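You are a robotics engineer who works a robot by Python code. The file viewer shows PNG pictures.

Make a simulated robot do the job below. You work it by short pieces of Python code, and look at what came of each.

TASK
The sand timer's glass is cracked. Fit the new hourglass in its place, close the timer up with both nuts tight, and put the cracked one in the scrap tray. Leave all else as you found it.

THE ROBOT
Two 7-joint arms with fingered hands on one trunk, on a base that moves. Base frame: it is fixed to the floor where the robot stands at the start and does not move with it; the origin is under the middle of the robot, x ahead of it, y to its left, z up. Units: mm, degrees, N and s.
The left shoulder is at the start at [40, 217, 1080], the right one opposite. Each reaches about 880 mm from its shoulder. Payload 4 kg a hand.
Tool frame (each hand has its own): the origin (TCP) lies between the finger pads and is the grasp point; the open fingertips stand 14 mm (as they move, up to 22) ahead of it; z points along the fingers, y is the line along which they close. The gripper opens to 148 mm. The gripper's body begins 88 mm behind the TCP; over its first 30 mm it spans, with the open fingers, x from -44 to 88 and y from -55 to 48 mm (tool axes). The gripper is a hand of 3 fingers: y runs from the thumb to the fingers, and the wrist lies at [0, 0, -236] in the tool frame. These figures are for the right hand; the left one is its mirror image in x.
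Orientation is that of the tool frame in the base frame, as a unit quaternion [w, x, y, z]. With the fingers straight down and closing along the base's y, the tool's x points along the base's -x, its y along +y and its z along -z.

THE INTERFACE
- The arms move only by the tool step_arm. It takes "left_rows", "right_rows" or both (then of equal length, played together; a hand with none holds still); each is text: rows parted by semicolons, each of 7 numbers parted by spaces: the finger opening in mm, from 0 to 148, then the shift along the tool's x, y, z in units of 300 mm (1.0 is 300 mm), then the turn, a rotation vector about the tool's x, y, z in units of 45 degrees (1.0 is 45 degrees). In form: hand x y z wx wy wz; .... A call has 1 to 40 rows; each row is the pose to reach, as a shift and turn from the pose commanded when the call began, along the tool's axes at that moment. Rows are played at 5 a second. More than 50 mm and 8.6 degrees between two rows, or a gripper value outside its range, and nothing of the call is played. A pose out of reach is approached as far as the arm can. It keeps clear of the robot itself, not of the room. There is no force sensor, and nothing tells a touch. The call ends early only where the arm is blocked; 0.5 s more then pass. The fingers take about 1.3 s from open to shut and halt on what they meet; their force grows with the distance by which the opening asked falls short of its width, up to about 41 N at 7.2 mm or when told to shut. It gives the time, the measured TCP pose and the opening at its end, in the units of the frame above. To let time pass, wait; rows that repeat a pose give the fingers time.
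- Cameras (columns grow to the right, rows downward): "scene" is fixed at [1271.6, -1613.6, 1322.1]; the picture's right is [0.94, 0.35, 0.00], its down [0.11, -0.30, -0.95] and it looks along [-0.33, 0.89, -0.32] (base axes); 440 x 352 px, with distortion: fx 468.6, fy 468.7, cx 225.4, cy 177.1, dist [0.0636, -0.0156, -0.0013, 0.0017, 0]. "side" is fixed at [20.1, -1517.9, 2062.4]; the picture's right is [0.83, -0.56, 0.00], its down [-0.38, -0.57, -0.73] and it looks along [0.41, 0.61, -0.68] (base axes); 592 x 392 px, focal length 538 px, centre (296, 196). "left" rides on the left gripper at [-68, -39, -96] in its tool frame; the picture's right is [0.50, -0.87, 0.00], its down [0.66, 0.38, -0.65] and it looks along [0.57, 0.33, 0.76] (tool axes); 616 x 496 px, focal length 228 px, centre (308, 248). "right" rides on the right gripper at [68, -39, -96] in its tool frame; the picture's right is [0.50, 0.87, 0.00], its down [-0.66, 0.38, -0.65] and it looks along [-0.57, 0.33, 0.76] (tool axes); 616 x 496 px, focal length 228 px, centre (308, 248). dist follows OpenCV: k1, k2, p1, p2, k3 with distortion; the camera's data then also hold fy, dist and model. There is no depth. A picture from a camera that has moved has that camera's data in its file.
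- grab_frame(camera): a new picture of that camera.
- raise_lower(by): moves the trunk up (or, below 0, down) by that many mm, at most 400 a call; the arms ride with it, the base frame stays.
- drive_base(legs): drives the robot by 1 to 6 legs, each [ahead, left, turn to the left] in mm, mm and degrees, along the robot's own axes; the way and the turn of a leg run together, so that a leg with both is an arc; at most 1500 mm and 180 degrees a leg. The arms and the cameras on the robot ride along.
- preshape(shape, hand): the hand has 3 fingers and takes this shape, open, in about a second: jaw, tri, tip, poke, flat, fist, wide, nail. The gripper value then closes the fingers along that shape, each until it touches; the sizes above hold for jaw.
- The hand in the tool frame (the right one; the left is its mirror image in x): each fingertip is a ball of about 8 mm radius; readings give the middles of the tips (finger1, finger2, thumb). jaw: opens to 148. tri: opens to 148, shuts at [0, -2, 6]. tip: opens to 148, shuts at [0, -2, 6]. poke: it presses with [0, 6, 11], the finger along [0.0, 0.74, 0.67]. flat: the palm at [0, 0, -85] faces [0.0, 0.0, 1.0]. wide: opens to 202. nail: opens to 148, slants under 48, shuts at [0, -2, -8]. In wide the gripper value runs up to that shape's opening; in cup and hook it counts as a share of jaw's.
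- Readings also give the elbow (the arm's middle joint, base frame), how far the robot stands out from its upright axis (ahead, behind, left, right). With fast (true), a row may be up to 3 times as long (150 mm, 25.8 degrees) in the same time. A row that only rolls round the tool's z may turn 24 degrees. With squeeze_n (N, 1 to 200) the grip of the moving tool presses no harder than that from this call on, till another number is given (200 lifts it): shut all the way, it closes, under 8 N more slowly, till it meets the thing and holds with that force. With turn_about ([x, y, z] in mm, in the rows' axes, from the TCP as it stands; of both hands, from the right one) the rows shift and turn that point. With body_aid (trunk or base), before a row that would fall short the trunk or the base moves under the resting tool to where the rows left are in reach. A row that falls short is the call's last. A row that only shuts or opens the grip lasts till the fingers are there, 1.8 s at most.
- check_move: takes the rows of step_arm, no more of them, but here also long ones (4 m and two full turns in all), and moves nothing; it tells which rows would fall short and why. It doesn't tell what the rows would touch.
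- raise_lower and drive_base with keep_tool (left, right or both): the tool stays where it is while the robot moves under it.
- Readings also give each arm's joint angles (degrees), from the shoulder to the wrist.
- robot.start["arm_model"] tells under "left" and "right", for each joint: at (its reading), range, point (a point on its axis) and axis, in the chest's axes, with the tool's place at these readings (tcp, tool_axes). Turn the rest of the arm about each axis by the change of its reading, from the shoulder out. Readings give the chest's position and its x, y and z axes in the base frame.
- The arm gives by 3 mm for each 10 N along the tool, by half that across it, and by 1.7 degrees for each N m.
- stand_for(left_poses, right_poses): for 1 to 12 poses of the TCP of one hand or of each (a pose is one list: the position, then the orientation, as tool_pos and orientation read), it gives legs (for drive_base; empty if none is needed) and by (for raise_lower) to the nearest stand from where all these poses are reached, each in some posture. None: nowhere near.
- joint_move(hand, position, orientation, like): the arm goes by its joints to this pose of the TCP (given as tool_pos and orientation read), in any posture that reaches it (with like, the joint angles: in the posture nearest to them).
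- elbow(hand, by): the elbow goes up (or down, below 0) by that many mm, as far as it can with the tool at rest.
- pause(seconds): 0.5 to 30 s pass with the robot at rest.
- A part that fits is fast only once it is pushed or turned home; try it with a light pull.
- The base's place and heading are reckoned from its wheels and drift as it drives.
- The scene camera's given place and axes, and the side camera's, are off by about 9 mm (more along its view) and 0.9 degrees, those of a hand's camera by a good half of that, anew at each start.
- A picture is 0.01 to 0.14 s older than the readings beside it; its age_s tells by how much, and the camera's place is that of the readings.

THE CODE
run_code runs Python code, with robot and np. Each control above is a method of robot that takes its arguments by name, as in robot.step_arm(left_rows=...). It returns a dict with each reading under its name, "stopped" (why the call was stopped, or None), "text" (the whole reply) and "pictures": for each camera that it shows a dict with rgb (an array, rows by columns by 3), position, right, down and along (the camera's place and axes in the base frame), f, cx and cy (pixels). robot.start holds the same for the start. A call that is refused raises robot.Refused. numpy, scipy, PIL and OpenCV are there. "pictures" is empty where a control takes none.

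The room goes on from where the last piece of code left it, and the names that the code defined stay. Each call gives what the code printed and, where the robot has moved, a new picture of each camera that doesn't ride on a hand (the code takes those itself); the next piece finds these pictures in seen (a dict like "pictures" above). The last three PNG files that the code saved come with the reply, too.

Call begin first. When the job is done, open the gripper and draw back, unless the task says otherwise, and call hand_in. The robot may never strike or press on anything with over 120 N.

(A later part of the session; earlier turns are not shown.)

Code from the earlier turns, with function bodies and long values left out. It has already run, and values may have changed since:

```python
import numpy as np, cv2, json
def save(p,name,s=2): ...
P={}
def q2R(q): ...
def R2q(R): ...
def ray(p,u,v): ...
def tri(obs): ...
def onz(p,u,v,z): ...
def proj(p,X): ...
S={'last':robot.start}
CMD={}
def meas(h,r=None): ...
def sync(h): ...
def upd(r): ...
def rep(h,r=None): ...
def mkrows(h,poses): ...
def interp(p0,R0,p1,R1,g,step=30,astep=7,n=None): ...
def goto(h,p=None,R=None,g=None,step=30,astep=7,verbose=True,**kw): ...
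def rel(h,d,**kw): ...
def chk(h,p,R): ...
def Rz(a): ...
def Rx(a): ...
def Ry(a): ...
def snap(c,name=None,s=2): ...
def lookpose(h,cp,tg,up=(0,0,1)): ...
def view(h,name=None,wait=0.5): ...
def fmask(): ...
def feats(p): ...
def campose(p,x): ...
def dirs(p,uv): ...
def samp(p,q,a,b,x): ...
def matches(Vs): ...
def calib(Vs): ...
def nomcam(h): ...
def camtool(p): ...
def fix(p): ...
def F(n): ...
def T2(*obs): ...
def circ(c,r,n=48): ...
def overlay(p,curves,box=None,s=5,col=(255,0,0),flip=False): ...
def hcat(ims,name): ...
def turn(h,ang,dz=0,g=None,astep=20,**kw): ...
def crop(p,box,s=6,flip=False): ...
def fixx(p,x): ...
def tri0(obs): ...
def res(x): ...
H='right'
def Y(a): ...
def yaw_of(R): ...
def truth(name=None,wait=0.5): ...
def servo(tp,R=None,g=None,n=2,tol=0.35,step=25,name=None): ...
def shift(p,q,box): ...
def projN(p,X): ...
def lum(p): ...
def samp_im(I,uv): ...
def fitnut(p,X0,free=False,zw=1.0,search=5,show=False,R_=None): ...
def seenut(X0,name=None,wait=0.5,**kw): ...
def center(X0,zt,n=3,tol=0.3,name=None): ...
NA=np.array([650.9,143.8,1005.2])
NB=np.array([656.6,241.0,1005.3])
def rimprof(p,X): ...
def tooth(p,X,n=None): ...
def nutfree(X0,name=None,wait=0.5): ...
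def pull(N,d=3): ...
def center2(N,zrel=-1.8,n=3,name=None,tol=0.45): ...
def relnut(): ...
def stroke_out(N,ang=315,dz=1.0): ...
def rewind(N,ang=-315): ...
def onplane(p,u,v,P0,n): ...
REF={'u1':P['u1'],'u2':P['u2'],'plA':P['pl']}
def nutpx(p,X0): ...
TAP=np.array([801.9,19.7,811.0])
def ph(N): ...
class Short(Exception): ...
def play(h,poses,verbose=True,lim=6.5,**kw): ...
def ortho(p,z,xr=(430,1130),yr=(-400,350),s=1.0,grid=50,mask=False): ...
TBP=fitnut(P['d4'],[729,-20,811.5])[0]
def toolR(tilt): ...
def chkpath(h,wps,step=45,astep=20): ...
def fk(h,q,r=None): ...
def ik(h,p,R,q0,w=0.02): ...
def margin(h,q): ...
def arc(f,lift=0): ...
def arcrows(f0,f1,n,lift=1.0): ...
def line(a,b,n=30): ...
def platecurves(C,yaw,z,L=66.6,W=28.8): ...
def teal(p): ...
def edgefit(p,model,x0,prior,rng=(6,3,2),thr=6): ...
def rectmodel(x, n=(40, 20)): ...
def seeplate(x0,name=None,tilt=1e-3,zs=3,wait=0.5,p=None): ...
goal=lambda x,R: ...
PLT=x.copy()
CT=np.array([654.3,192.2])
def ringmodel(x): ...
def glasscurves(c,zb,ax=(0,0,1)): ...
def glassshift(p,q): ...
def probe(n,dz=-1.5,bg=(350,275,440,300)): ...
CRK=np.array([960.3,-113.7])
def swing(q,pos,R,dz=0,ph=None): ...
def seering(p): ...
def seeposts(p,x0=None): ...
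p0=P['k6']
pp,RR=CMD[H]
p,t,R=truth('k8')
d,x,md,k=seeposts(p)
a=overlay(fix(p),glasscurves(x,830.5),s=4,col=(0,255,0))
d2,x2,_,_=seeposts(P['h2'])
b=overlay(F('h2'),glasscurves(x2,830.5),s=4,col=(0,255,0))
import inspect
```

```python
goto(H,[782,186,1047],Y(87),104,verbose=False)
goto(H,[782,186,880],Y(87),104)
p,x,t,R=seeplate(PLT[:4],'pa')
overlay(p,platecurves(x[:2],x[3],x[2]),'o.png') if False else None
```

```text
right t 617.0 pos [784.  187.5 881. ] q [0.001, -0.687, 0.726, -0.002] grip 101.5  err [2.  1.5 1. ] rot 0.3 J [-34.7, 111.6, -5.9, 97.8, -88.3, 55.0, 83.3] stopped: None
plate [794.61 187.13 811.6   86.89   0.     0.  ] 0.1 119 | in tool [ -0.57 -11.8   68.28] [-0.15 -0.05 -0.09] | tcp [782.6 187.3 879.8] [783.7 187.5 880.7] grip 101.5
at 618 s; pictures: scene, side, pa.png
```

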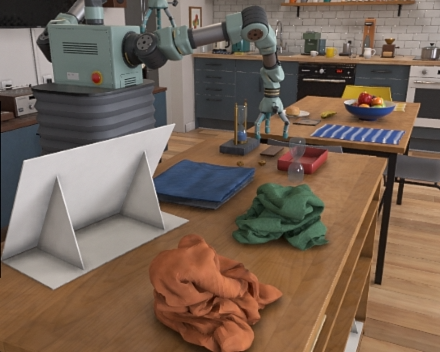

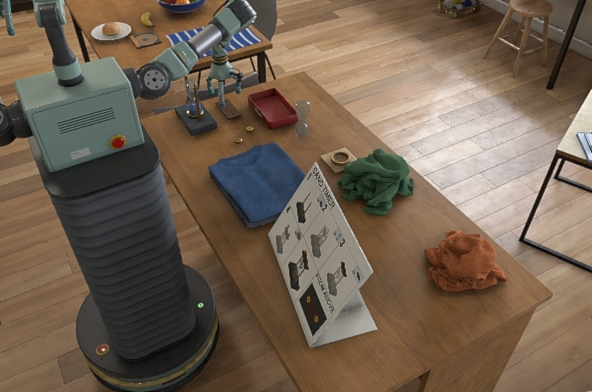

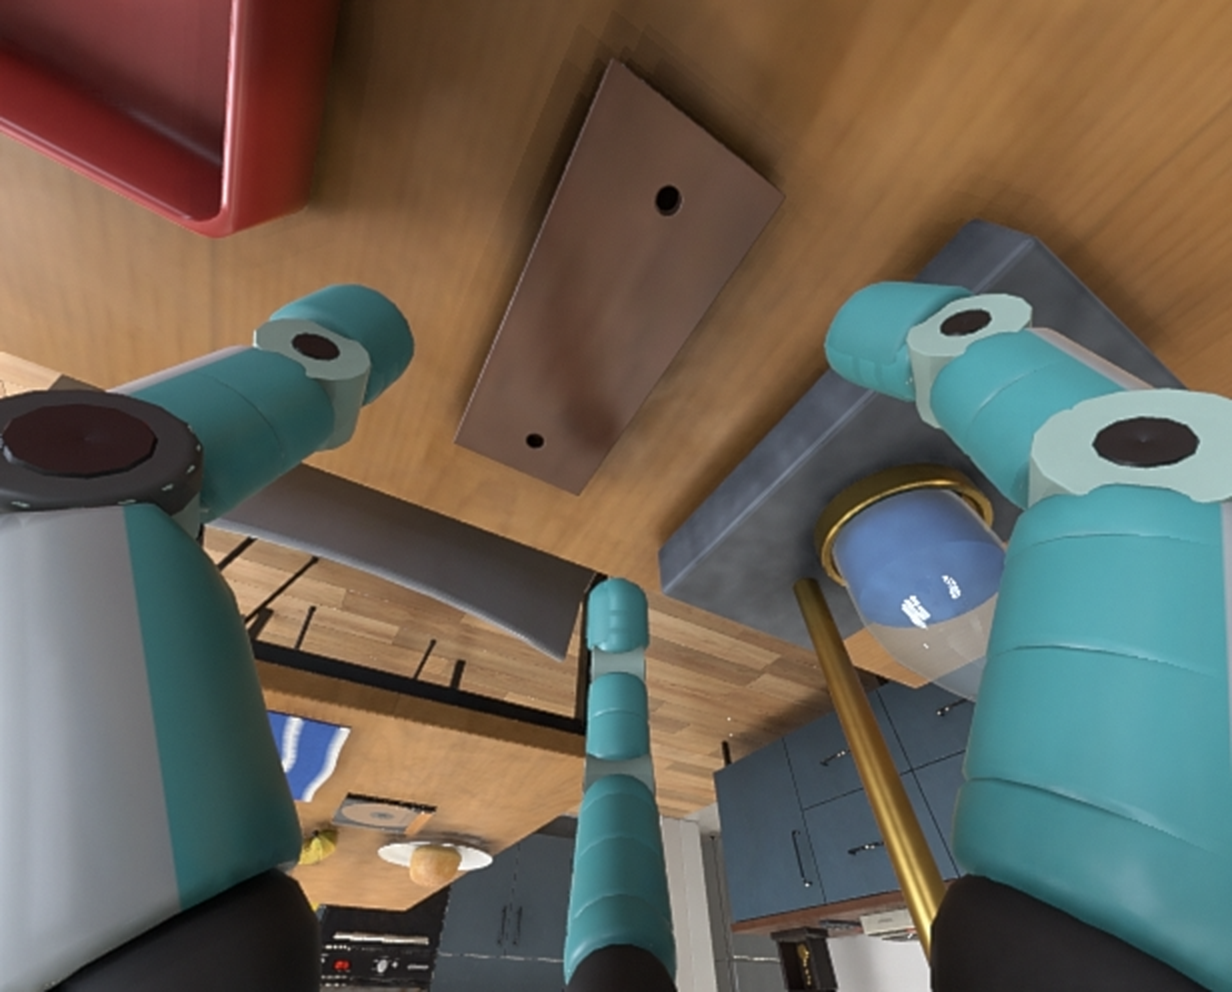

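```python
g=goal(x,R)
goto(H,[g[0],g[1],840],Y(87),104,step=15)
p,x,t,R=seeplate(x[:4],'pa')
print(goal(x,R))
```

```text
right t 618.7 pos [785.8 187.2 840.7] q [0.001, -0.687, 0.726, -0.002] grip 101.5  err [ 3.5 -0.6  0.7] rot 0.3 J [-47.1, 110.7, 1.4, 94.9, -88.2, 49.7, 85.3] stopped: None
plate [794.66 186.42 813.12  86.92   0.     0.  ] 0.14 116 | in tool [  0.52 -11.33  26.95] [-0.18 -0.21 -0.09] | tcp [783.3 187.7 840. ] [785.3 187.1 840.5] grip 101.5
[782.37536215 187.10357042 814.57918413]
at 619 s; pictures: scene, side, pa.png
```

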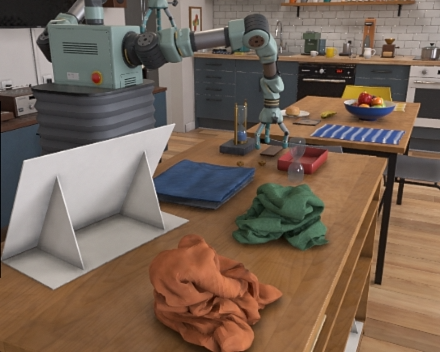

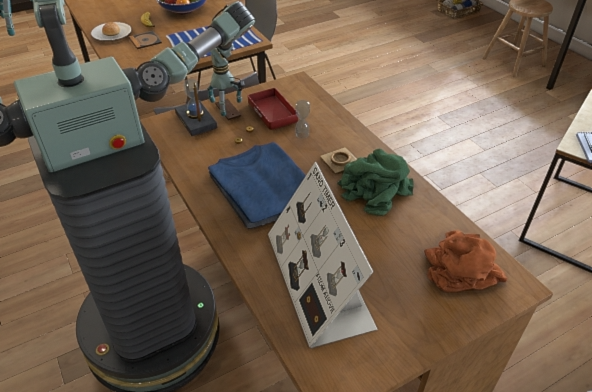

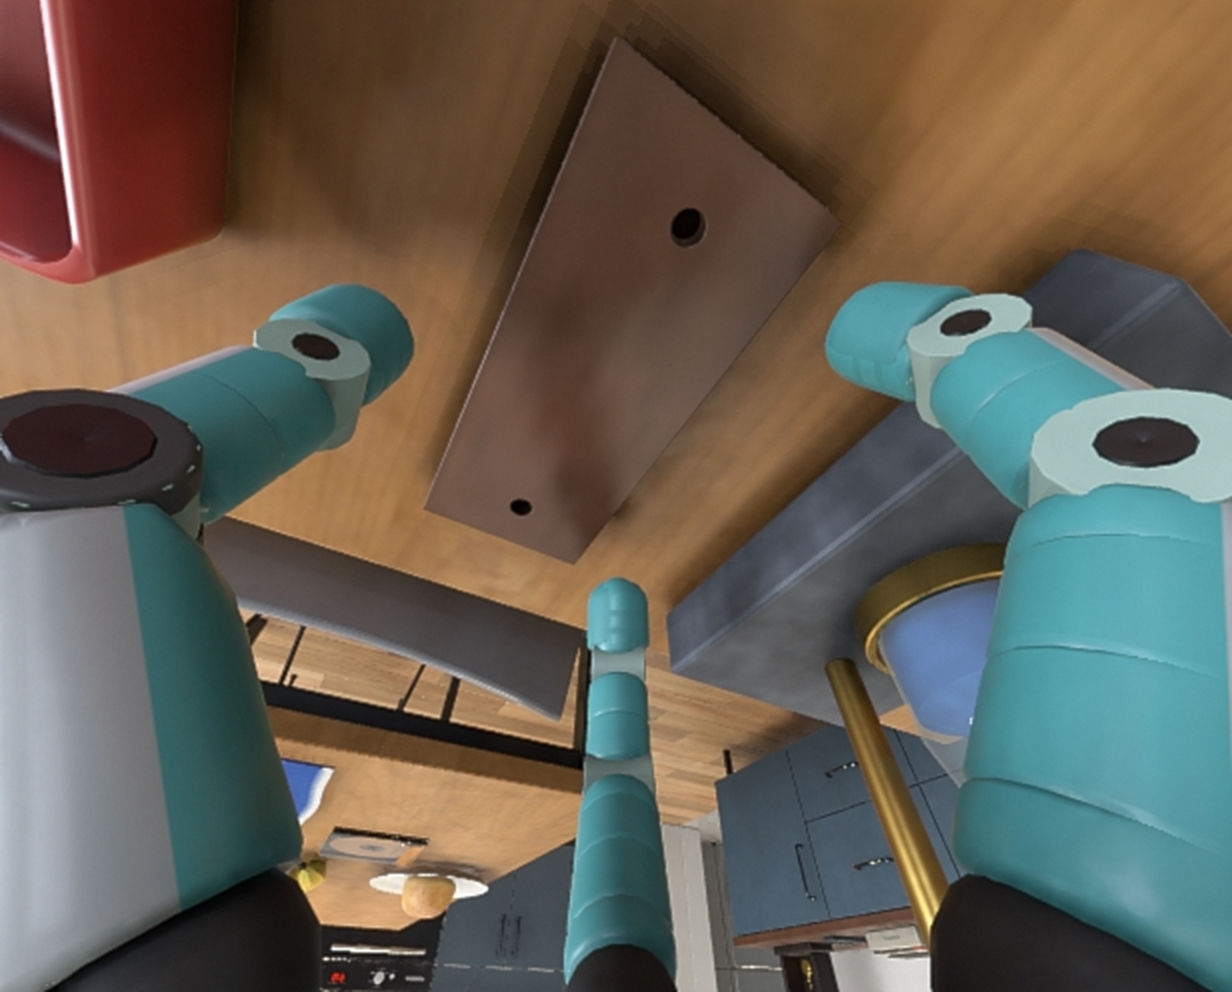

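```python
def relplate(x,t,R,want): # move so that plate is at `want` in tool
    return x[:3]-R@np.array(want,float)-t
e=relplate(x,t,R,[0,-13,8]);print(e)
rel(H,e,step=8)
p,x,t,R=seeplate(x[:4],'pa')
e=relplate(x,t,R,[0,-13,1.6]);print(e)
rel(H,e,step=4)
p,x,t,R=seeplate(x[:4],'pa');print(p['tips'])
```

```text
[ -1.64394321  -0.50514351 -18.95033605]
right t 620.6 pos [784.1 188.1 822.5] q [0.001, -0.687, 0.726, -0.002] grip 101.5  err [3.4 0.8 1.5] rot 0.3 J [-53.0, 111.0, 4.5, 93.8, -87.7, 46.6, 86.8] stopped: None
plate [793.63 186.86 812.75  86.89   0.     0.  ] 0.13 119 | in tool [  0.2  -12.65   7.87] [-0.2  -0.16 -0.1 ] | tcp [781.  187.8 820.6] [784.1 188.  822.5] grip 101.5
[-0.33549309 -0.19449396 -6.2698435 ]
right t 622.1 pos [783.4 188.8 815. ] q [0.0, -0.687, 0.726, -0.002] grip 101.5  err [3.1 1.7 0.2] rot 0.3 J [-55.0, 111.2, 5.5, 93.3, -87.4, 45.7, 87.1] stopped: None
plate [795.38 185.94 812.86  86.89   0.     0.  ] 0.11 111 | in tool [  0.33 -12.95   1.58] [-0.18 -0.15 -0.11] | tcp [782.5 187.  814.4] [783.5 188.8 814.9] grip 101.5
[[ 52.2  30.1   5.2]
 [-51.9  30.6   6. ]
 [ -0.2 -59.3   6.7]]
at 623 s; pictures: scene, side, pa.png
```

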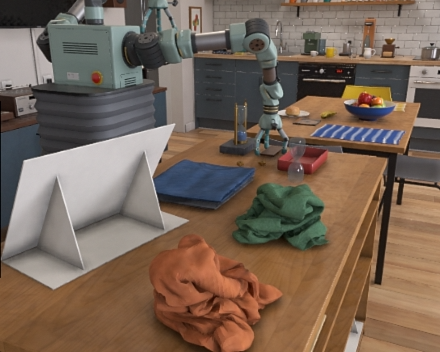

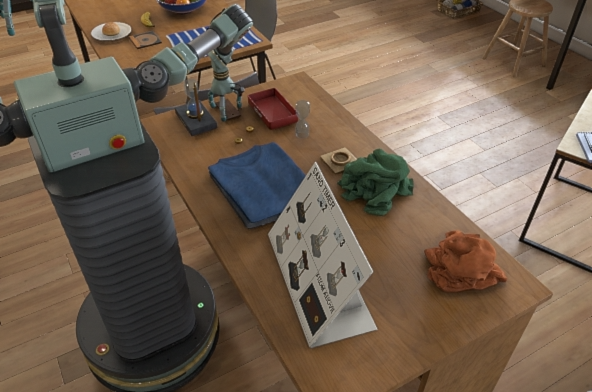

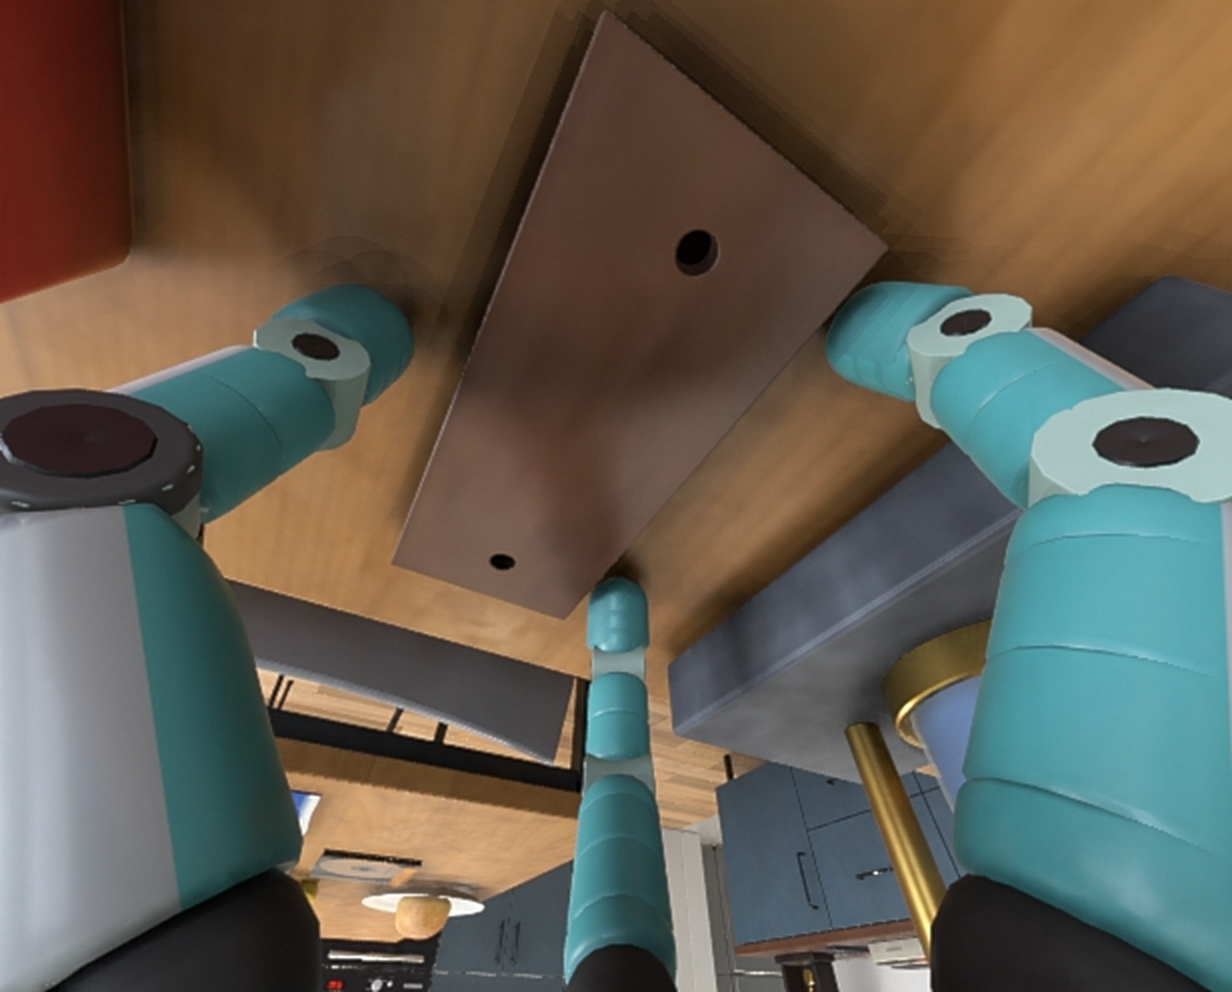

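```python
goto(H,g=0,squeeze_n=10)
upd(robot.pause(seconds=2.5))
p,x,t,R=seeplate(x[:4],'pa',tilt=2);print(p['tips'])
rel(H,[0,0,12],step=4)
p,x,t,R=seeplate(np.r_[x[:3]+[0,0,12],x[3:6]],'pb',tilt=2);print(p['tips'])
```

```text
right t 624.4 pos [783.6 188.8 814.7] q [0.001, -0.687, 0.726, -0.002] grip 70.8  err [ 3.3  1.7 -0.1] rot 0.3 J [-55.0, 111.2, 5.6, 93.3, -87.4, 45.6, 87.1] stopped: None
plate [7.9873e+02 1.8572e+02 8.1326e+02 8.7400e+01 4.0000e-02 3.4000e-01] 0.11 85 | in tool [  0.34 -16.33   1.34] [-0.2   0.23 -0.61] | tcp [782.4 187.  814.6] [783.5 188.8 814.9] grip 70.2
[[ 30.4  18.6   4.6]
 [-29.7  19.    5.4]
 [  0.6 -49.6   5.9]]
right t 628.4 pos [781.9 188.6 827.6] q [0.0, -0.687, 0.726, -0.001] grip 70.2  err [1.6 1.5 0.8] rot 0.2 J [-51.2, 111.1, 3.5, 94.3, -87.8, 47.5, 86.6] stopped: None
plate [7.9871e+02 1.8623e+02 8.2525e+02 8.7670e+01 2.1000e-01 8.0000e-01] 0.25 95 | in tool [  0.24 -16.08   1.31] [-0.33  0.63 -0.89] | tcp [782.7 187.4 826.5] [781.9 188.7 827.7] grip 70.2
[[ 30.4  18.6   4.6]
 [-29.7  19.    5.4]
 [  0.6 -49.6   5.9]]
at 629 s; pictures: scene, side, pa.png, pb.png
```

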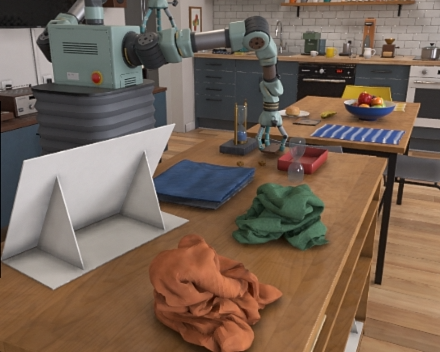

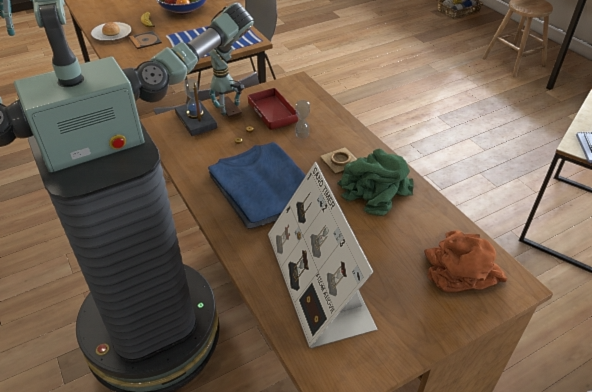

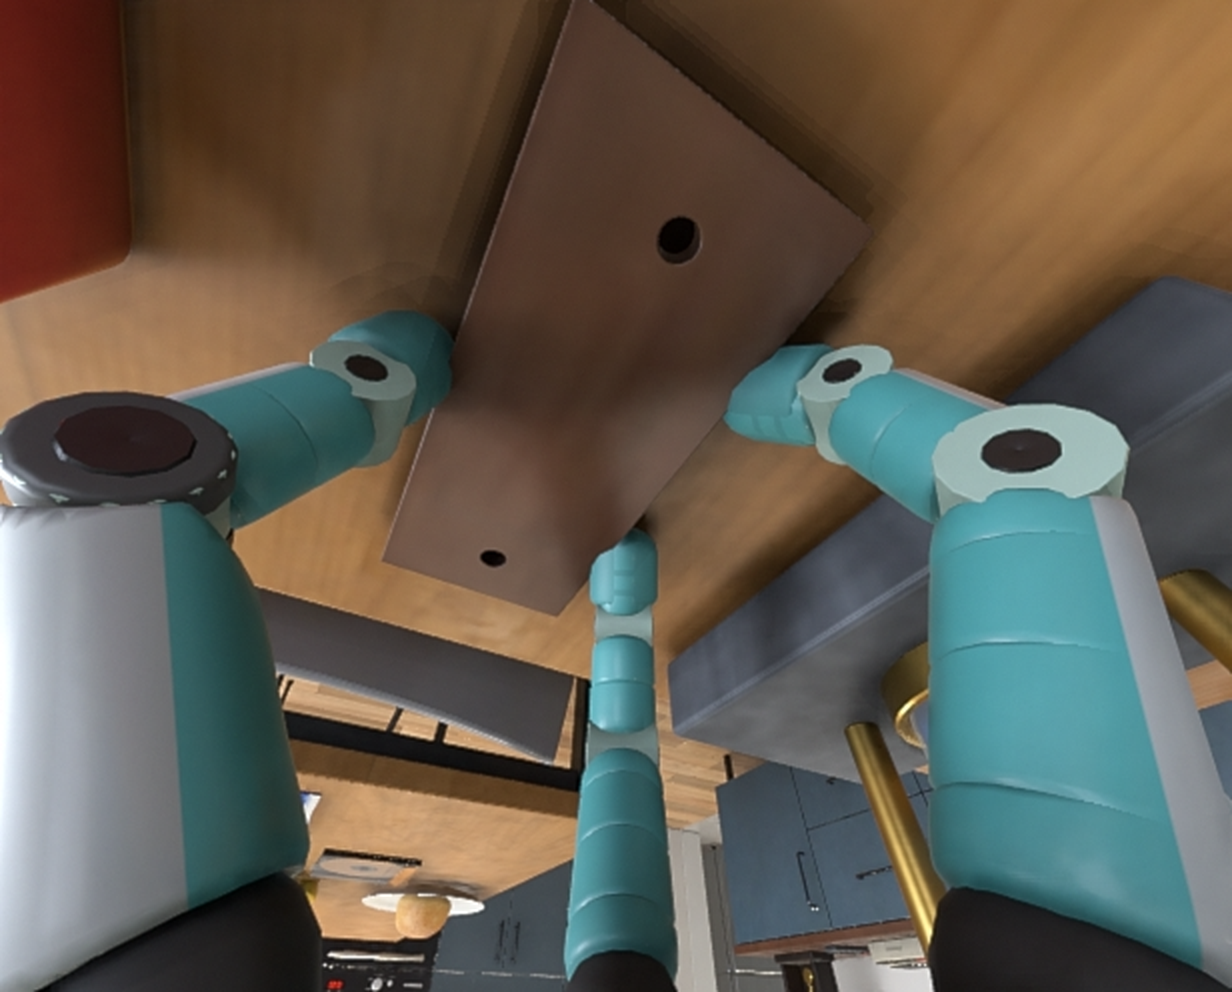

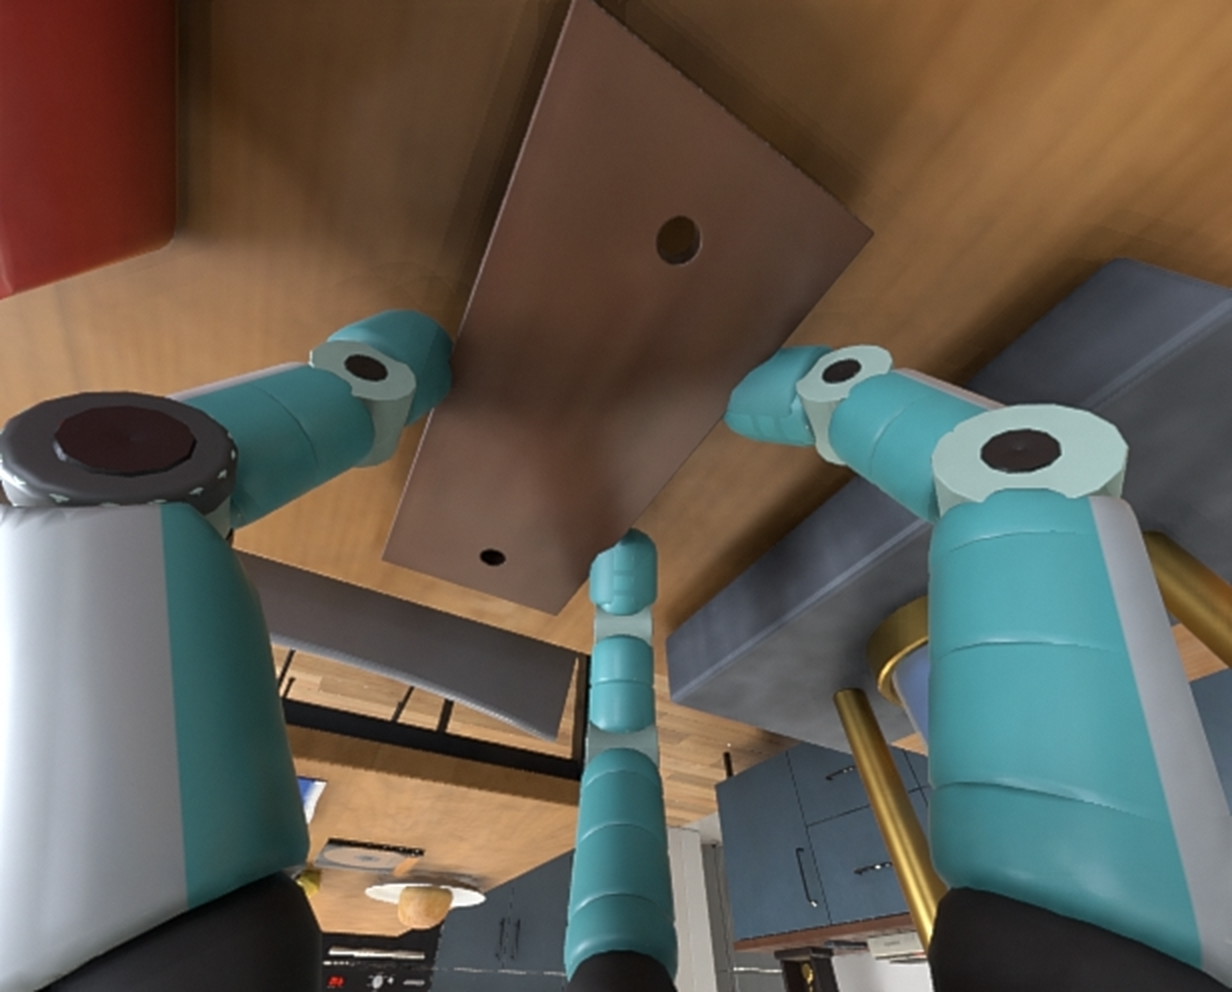

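```python
goto(H,[782,187,1040],step=20,verbose=False)
goto(H,[700,190,1040],step=15)
def plate_now(name=None,wait=0.5):
    p=view(H,name,wait);t,R=camtool(p)
    c=t+R@PIN[:3]
    return seeplate([*c,yaw_of(R)+PIN[3],0,0],p=p,tilt=1.0,zs=1)
PIN=np.array([0.3,-16.2,1.3,0.7])
p,x,t,R=plate_now('pa')
print(seeposts(p))
```

```text
right t 633.5 pos [ 700.3  190.4 1041.3] q [0.001, -0.687, 0.726, -0.002] grip 70.2  err [0.3 0.4 1.3] rot 0.3 J [-10.5, 125.7, -9.7, 113.1, -81.3, 69.3, 87.1] stopped: None
plate [7.14590e+02 1.90280e+02 1.03791e+03 8.74300e+01 2.30000e-01 4.00000e-01] 0.08 95 | in tool [  0.17 -15.87   1.92] [-0.37  0.22 -0.6 ] | tcp [ 698.8  191.3 1039.8] [ 700.2  190.5 1041.4] grip 70.2
(array([-43.39,   0.7 , -53.91]), array([655.4, 192. , 985.9,  85.7]), 0.26, 46)
at 634 s; pictures: scene, side, pa.png
```

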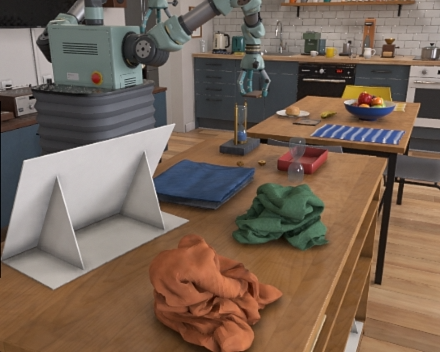

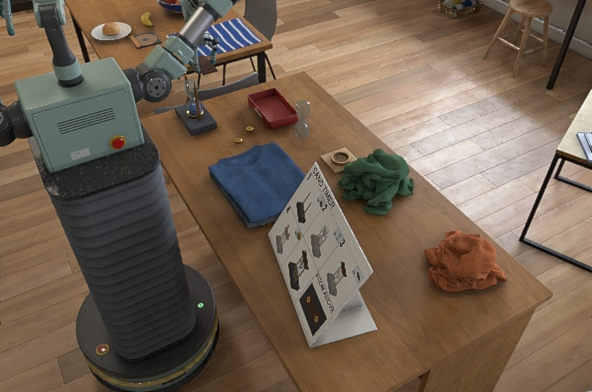

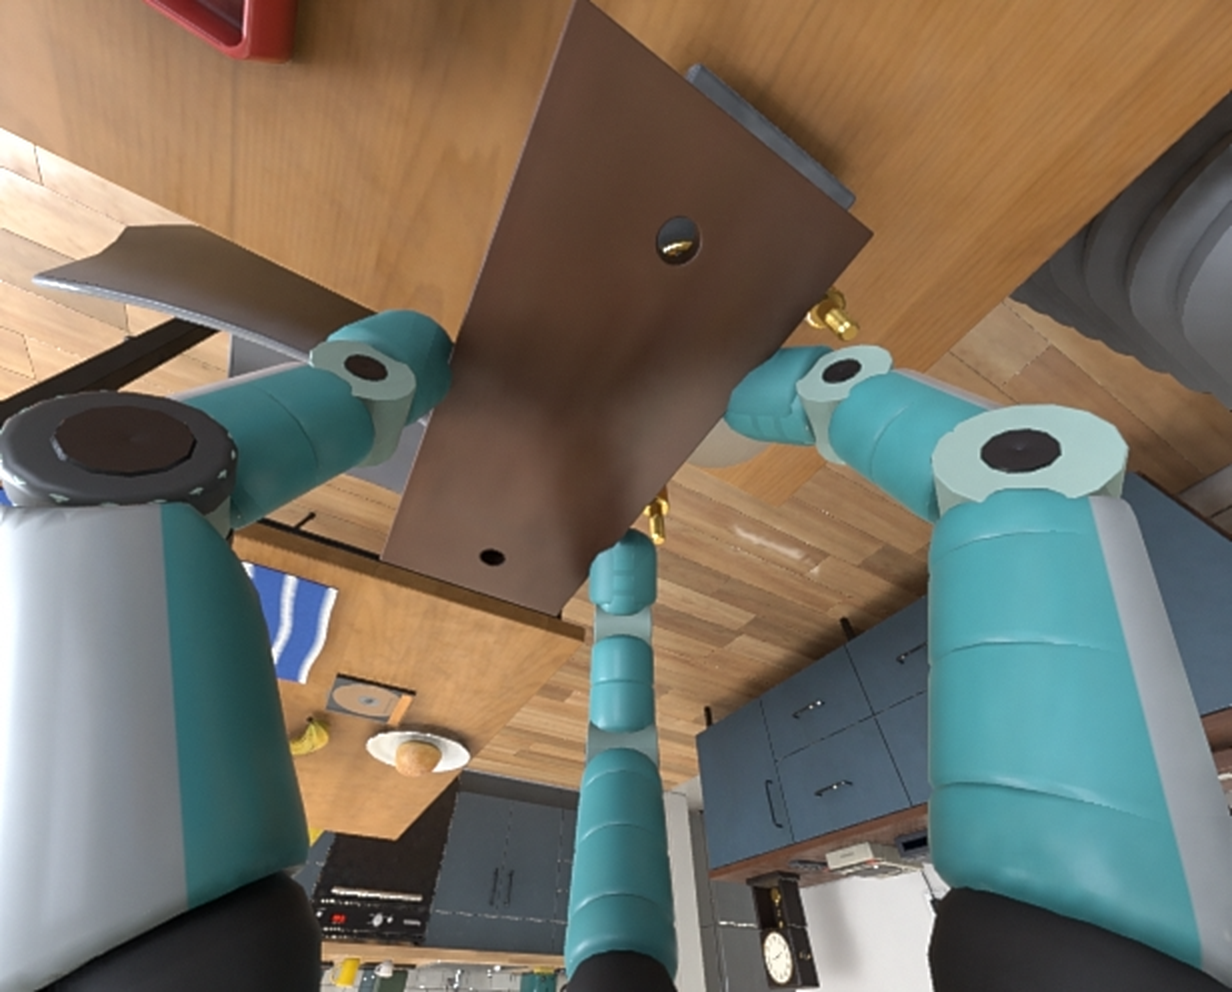

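```python
R1=Y(86.4)
tp=np.array([654.3,192.3,0])-R1@[0.2,-16,0];tp[2]=1040;print(tp)
goto(H,tp,R1,step=15,verbose=False)
tp[2]=1025
goto(H,tp,R1,step=6)
p,x,t,R=plate_now('pa')
for k in ['pl32','pl22','pl16','pl11','pl4','pl0']:
    q=REF[k];tt,RR=camtool(q)
    print(k,end=' ');seeplate([*(tt+RR@[-1,-15,2]),87,0,0],p=q,tilt=1.0,zs=1)
box=(270,0,450,180)
hcat([crop(p,box,4),crop(REF['pl32'],box,4)],'o.png')
```

```text
[ 638.34413045  193.50425366 1040.        ]
right t 636.5 pos [ 638.7  195.  1026.8] q [0.0, -0.684, 0.729, -0.003] grip 70.2  err [0.4 1.5 1.8] rot 0.3 J [-17.0, 128.5, -2.4, 121.6, -82.9, 63.5, 102.8] stopped: None
plate [ 6.53920e+02  1.92900e+02  1.02455e+03  8.69100e+01 -2.57000e+00
  3.40000e-01] 0.15 95 | in tool [  0.09 -15.59   0.92] [ 2.4   0.11 -0.62] | tcp [ 638.4  194.  1025.4] [ 638.6  194.8 1026.8] grip 70.2
pl32 plate [ 6.55170e+02  1.92670e+02  1.02286e+03  8.64100e+01 -1.90000e-01
 -2.30000e-01] 0.06 93 | in tool [ -1.06 -15.63   1.4 ] [ 0.13 -0.17  0.37] | tcp [ 639.5  192.5 1024.2] [ 641.1  194.8 1025. ] grip 70.2
pl22 plate [ 6.55140e+02  1.91470e+02  1.01401e+03  8.65600e+01 -2.70000e+00
 -1.30000e-01] 0.12 95 | in tool [ -1.14 -15.43   0.41] [ 2.63 -0.08  0.33] | tcp [ 639.7  191.2 1014.4] [ 641.2  192.8 1015. ] grip 70.2
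pl16 plate [ 654.    192.91 1009.83   87.1    -5.45    1.18] 0.1 84 | in tool [ -1.3  -14.83  -0.97] [ 5.37  1.17 -0.2 ] | tcp [ 639.1  192.4 1008.8] [ 641.1  192.5 1009.2] grip 70.2
pl11 plate [ 6.5470e+02  1.9301e+02  1.0027e+03  8.6960e+01 -1.0000e-02  8.4000e-01] 0.08 93 | in tool [ -1.07 -14.81   1.48] [-0.08  0.85 -0.12] | tcp [ 639.8  192.8 1004.2] [ 641.   192.8 1003.9] grip 70.2
pl4 plate [6.5424e+02 1.9209e+02 9.9563e+02 8.7060e+01 4.0000e-02 3.1000e-01] 0.08 92 | in tool [ -1.03 -14.78   1.39] [-0.06  0.42 -0.12] | tcp [639.4 191.9 997. ] [641.2 193.6 997.2] grip 70.2
pl0 plate [ 6.5492e+02  1.9198e+02  9.9257e+02  8.6990e+01  1.0000e-02 -2.0000e-02] 0.09 93 | in tool [ -0.4  -13.33   1.16] [-0.02  0.1  -0.34] | tcp [641.6 192.4 993.7] [641.4 193.4 993.6] grip 70.2
at 637 s; pictures: scene, side, pa.png, o.png
```

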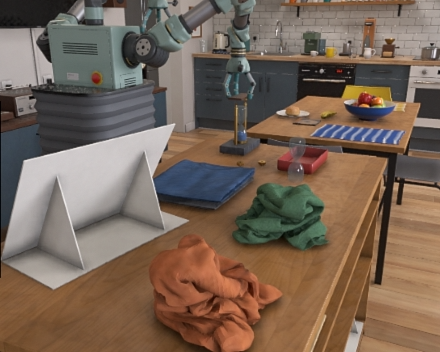

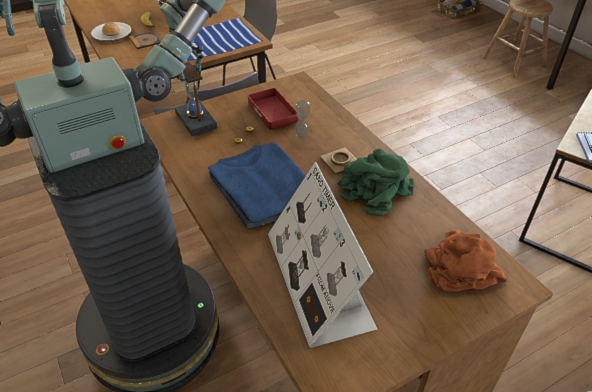

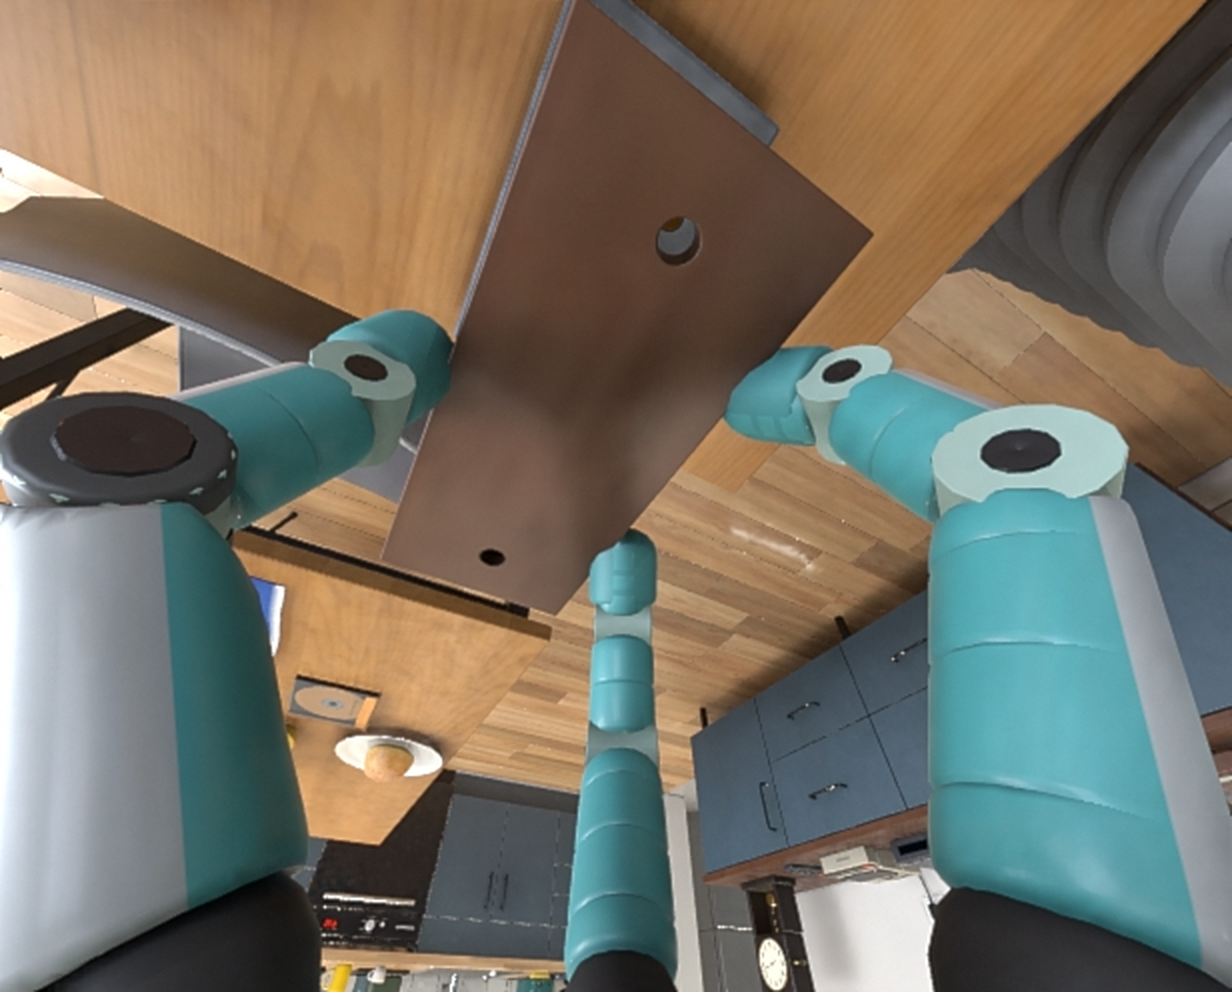

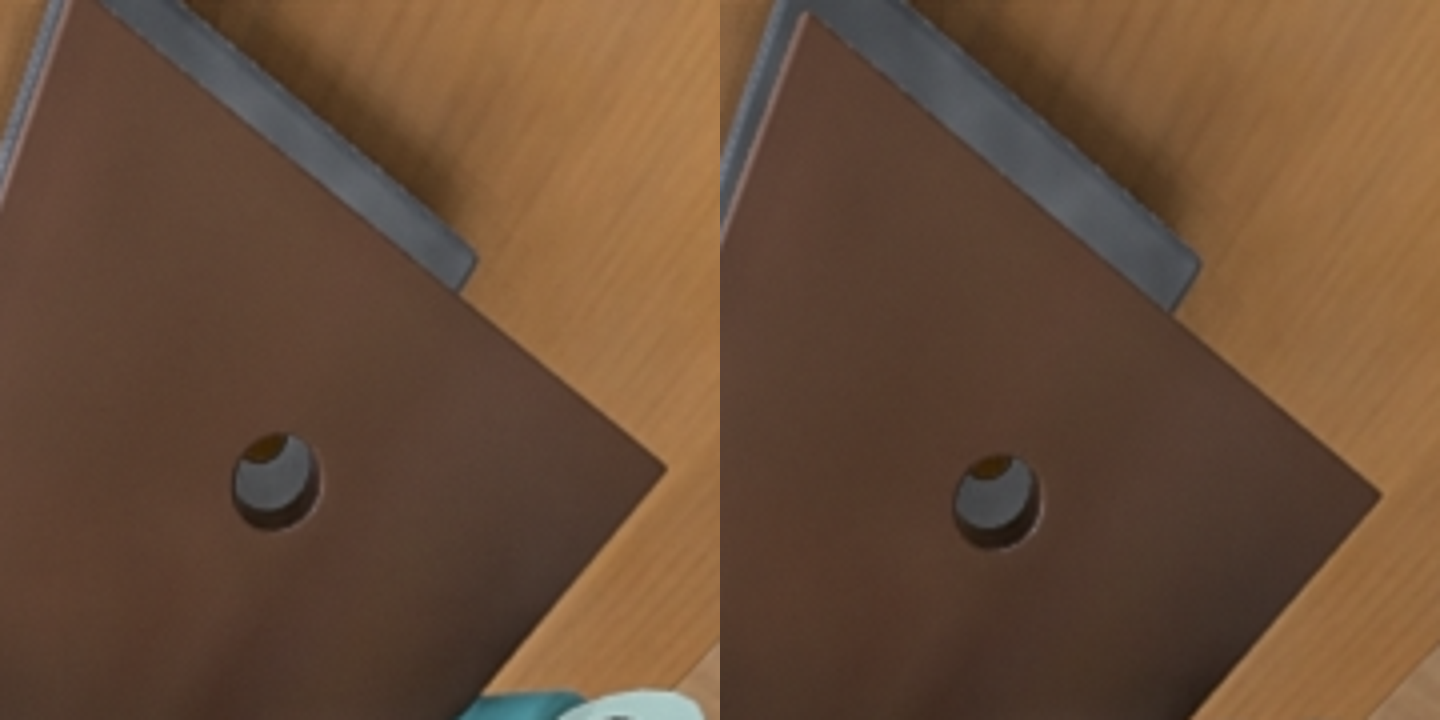

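```python
rel(H,[0,0,-10],step=3)
p,x,t,R=plate_now('pa')
box=(315,95,365,145)
def holeov(p,s=12):
    t,R=camtool(p);q=fix(p)
    c=t+R@PIN[:3];u=Rz(yaw_of(R)+PIN[3])@[1,0,0];h=c-48.7*u
    cur=[circ(h,3.8,40),circ(h-[0,0,8],3.8,40)]
    return overlay(q,cur,box,s)
hcat([crop(p,box,12),crop(REF['pl22'],box,12),crop(REF['pl16'],box,12)],'o.png')
```

```text
right t 638.1 pos [ 639.9  195.  1016. ] q [-0.001, -0.684, 0.729, -0.004] grip 70.2  err [1.6 1.5 1. ] rot 0.5 J [-18.7, 128.1, -2.3, 121.9, -84.0, 61.9, 104.4] stopped: None
plate [ 6.5336e+02  1.9358e+02  1.0154e+03  8.6890e+01 -4.9700e+00  4.6000e-01] 0.12 85 | in tool [  0.03 -15.4    0.06] [ 4.69  0.16 -0.63] | tcp [ 638.   194.6 1015.4] [ 639.9  195.1 1016.1] grip 70.2
at 639 s; pictures: scene, side, pa.png, o.png
```

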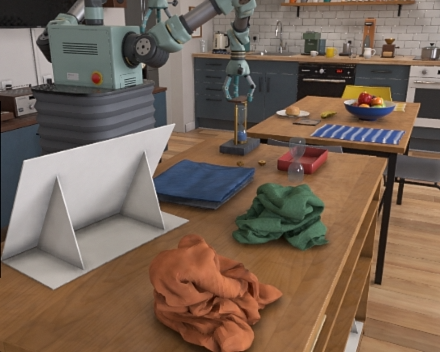

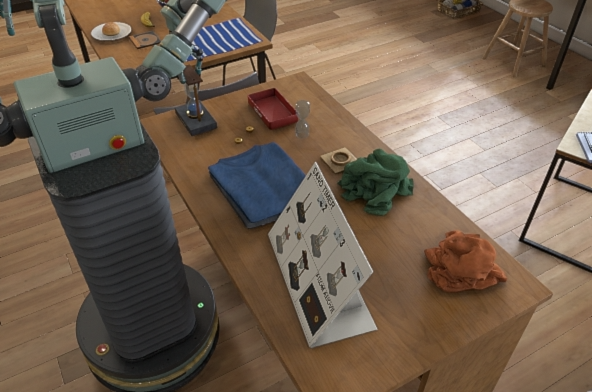

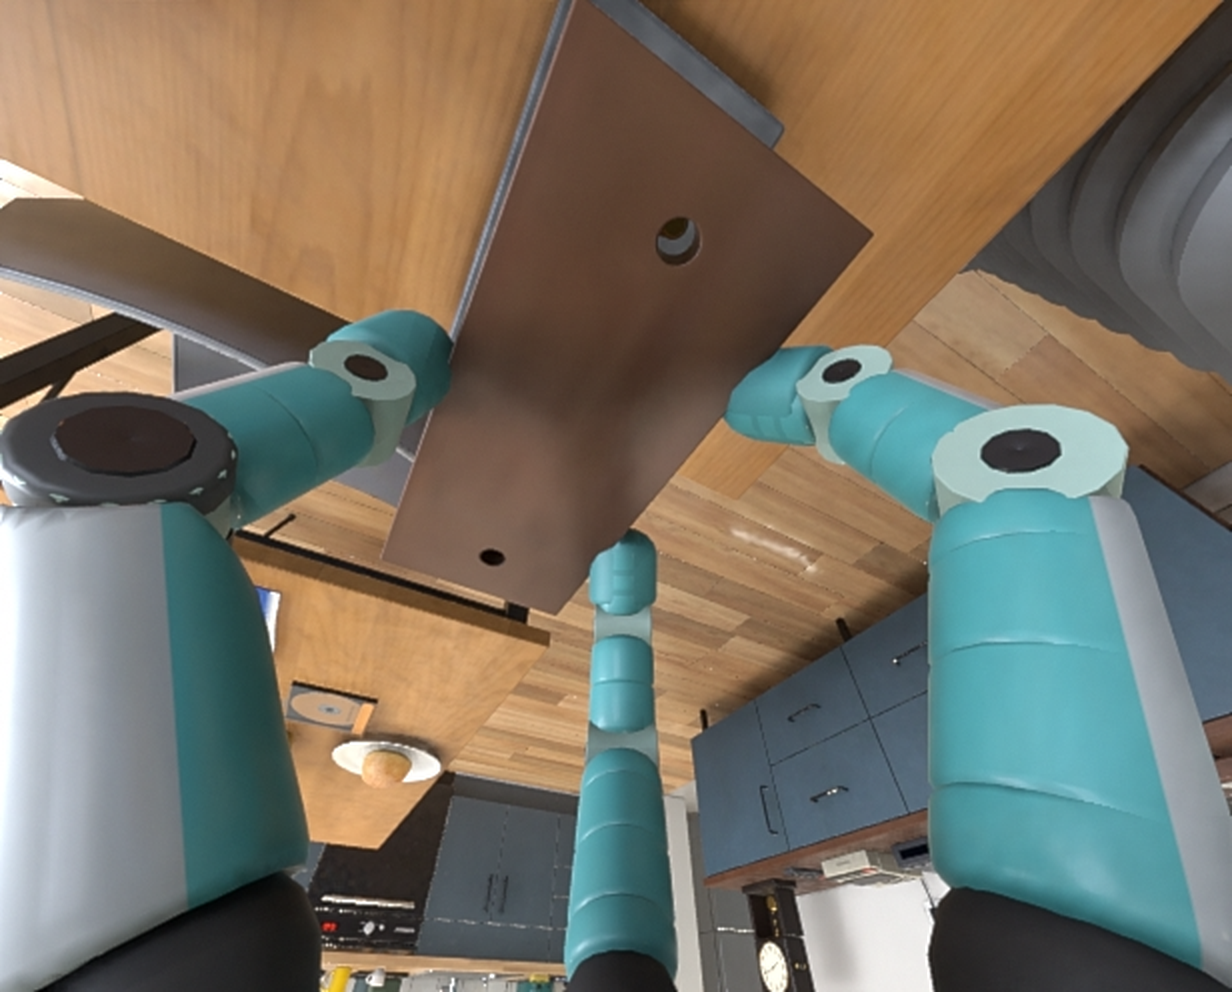

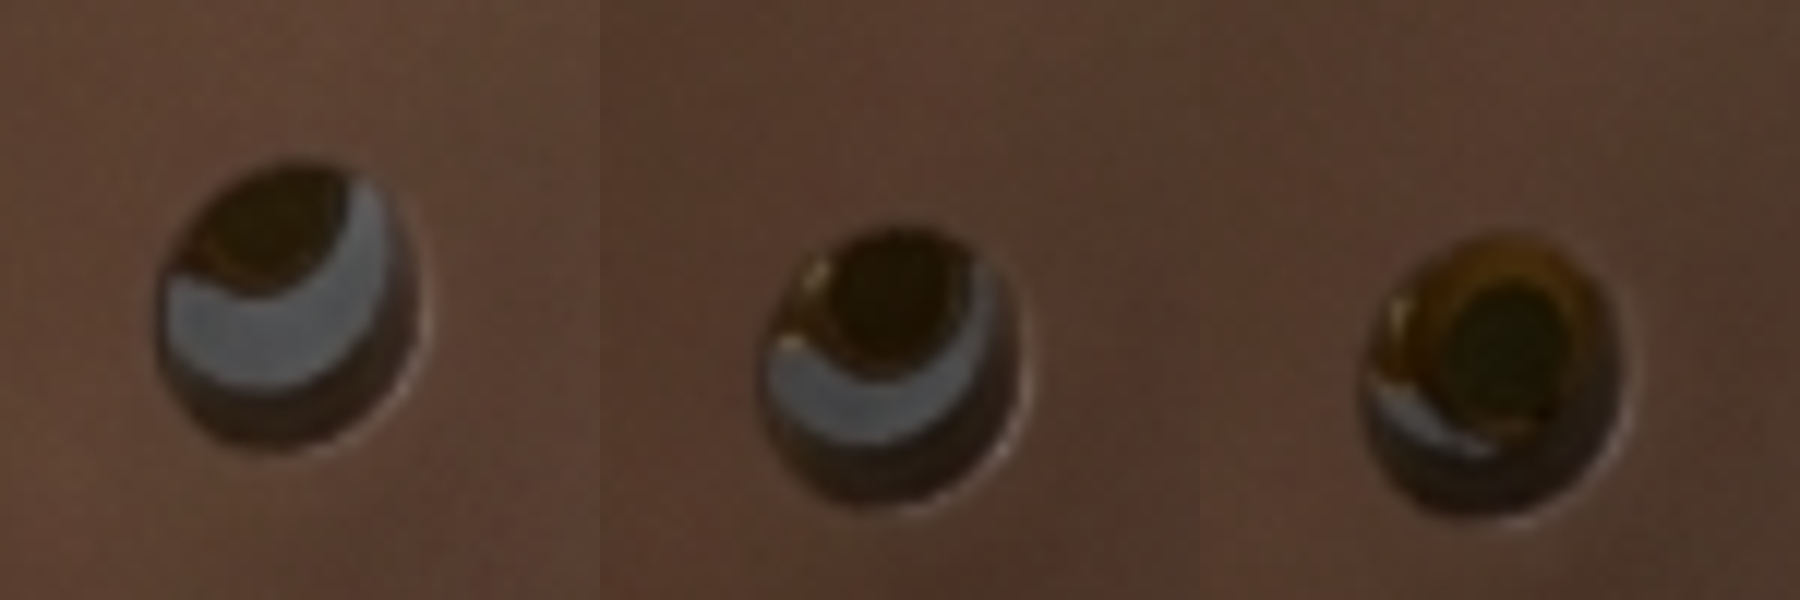

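```python
def off(p,hole,stud,zs=1002.4):
    q=fix(p);t,R=camtool(p)
    a=onz(q,315+hole[0]/12,95+hole[1]/12,t[2]-1.4);b=onz(q,315+stud[0]/12,95+stud[1]/12,zs)
    return a.round(2),b.round(2),(b-a).round(2)
print(off(p,(291,308),(272,226)))
print(off(REF['pl22'],(293,372),(292,290)))
print(off(REF['pl16'],(296,378),(308,345)))
```

```text
(array([ 651.4,  144.6, 1014. ]), array([ 650.9,  144.3, 1002.4]), array([ -0.5,  -0.3, -11.6]))
(array([ 652.7,  142.7, 1013. ]), array([ 651.8,  142.2, 1002.4]), array([ -0.9,  -0.5, -10.6]))
(array([ 652. ,  144.1, 1007.4]), array([ 651. ,  143.8, 1002.4]), array([-1. , -0.3, -5. ]))
at 639 s; pictures: none, as the robot has not moved
```

```python
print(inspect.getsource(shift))
P0=p
def holes(p):
    return shift(P0,p,(322,104,356,138)),shift(P0,p,(234,268,258,290))
ims=[]
for i in range(3):
    rel(H,[0,0,-3],step=1.5,verbose=False)
    p,t,R=truth('pa')
    print(t.round(1),p['tool'][0],S['last'][H+'_grip_width'],shift(P0,p,(405,100,440,135)),holes(p))
    ims.append((crop(p,(315,95,365,145),8),crop(p,(221,253,271,303),8)))
hcat([a for a,b in ims],'o.png');hcat([b for a,b in ims],'o2.png')
```

```text
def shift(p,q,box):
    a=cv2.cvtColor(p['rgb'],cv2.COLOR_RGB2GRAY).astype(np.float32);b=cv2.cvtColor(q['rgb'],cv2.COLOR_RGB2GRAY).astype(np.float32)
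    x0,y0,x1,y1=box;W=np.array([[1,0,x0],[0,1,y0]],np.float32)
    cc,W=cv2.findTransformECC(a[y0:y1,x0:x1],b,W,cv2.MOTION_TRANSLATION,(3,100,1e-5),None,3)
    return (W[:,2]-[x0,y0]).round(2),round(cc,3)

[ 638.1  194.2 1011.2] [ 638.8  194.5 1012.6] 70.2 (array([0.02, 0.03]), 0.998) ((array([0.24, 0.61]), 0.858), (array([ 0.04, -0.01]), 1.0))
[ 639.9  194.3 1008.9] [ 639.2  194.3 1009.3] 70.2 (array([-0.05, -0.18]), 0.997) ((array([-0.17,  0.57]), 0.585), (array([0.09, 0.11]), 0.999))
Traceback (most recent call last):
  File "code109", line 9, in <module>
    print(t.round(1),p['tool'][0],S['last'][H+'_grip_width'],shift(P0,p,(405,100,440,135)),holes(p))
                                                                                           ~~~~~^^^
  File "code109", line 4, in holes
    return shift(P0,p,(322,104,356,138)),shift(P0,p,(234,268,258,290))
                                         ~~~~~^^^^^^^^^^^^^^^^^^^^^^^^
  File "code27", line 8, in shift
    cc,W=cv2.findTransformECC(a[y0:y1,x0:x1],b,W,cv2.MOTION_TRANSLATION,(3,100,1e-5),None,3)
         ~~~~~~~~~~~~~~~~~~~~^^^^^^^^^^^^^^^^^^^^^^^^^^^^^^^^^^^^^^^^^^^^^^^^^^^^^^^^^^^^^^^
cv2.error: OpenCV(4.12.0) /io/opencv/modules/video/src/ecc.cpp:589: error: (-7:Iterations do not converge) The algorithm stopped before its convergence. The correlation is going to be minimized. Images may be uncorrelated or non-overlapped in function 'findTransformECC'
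at 642 s; pictures: scene, side, pa.png
```

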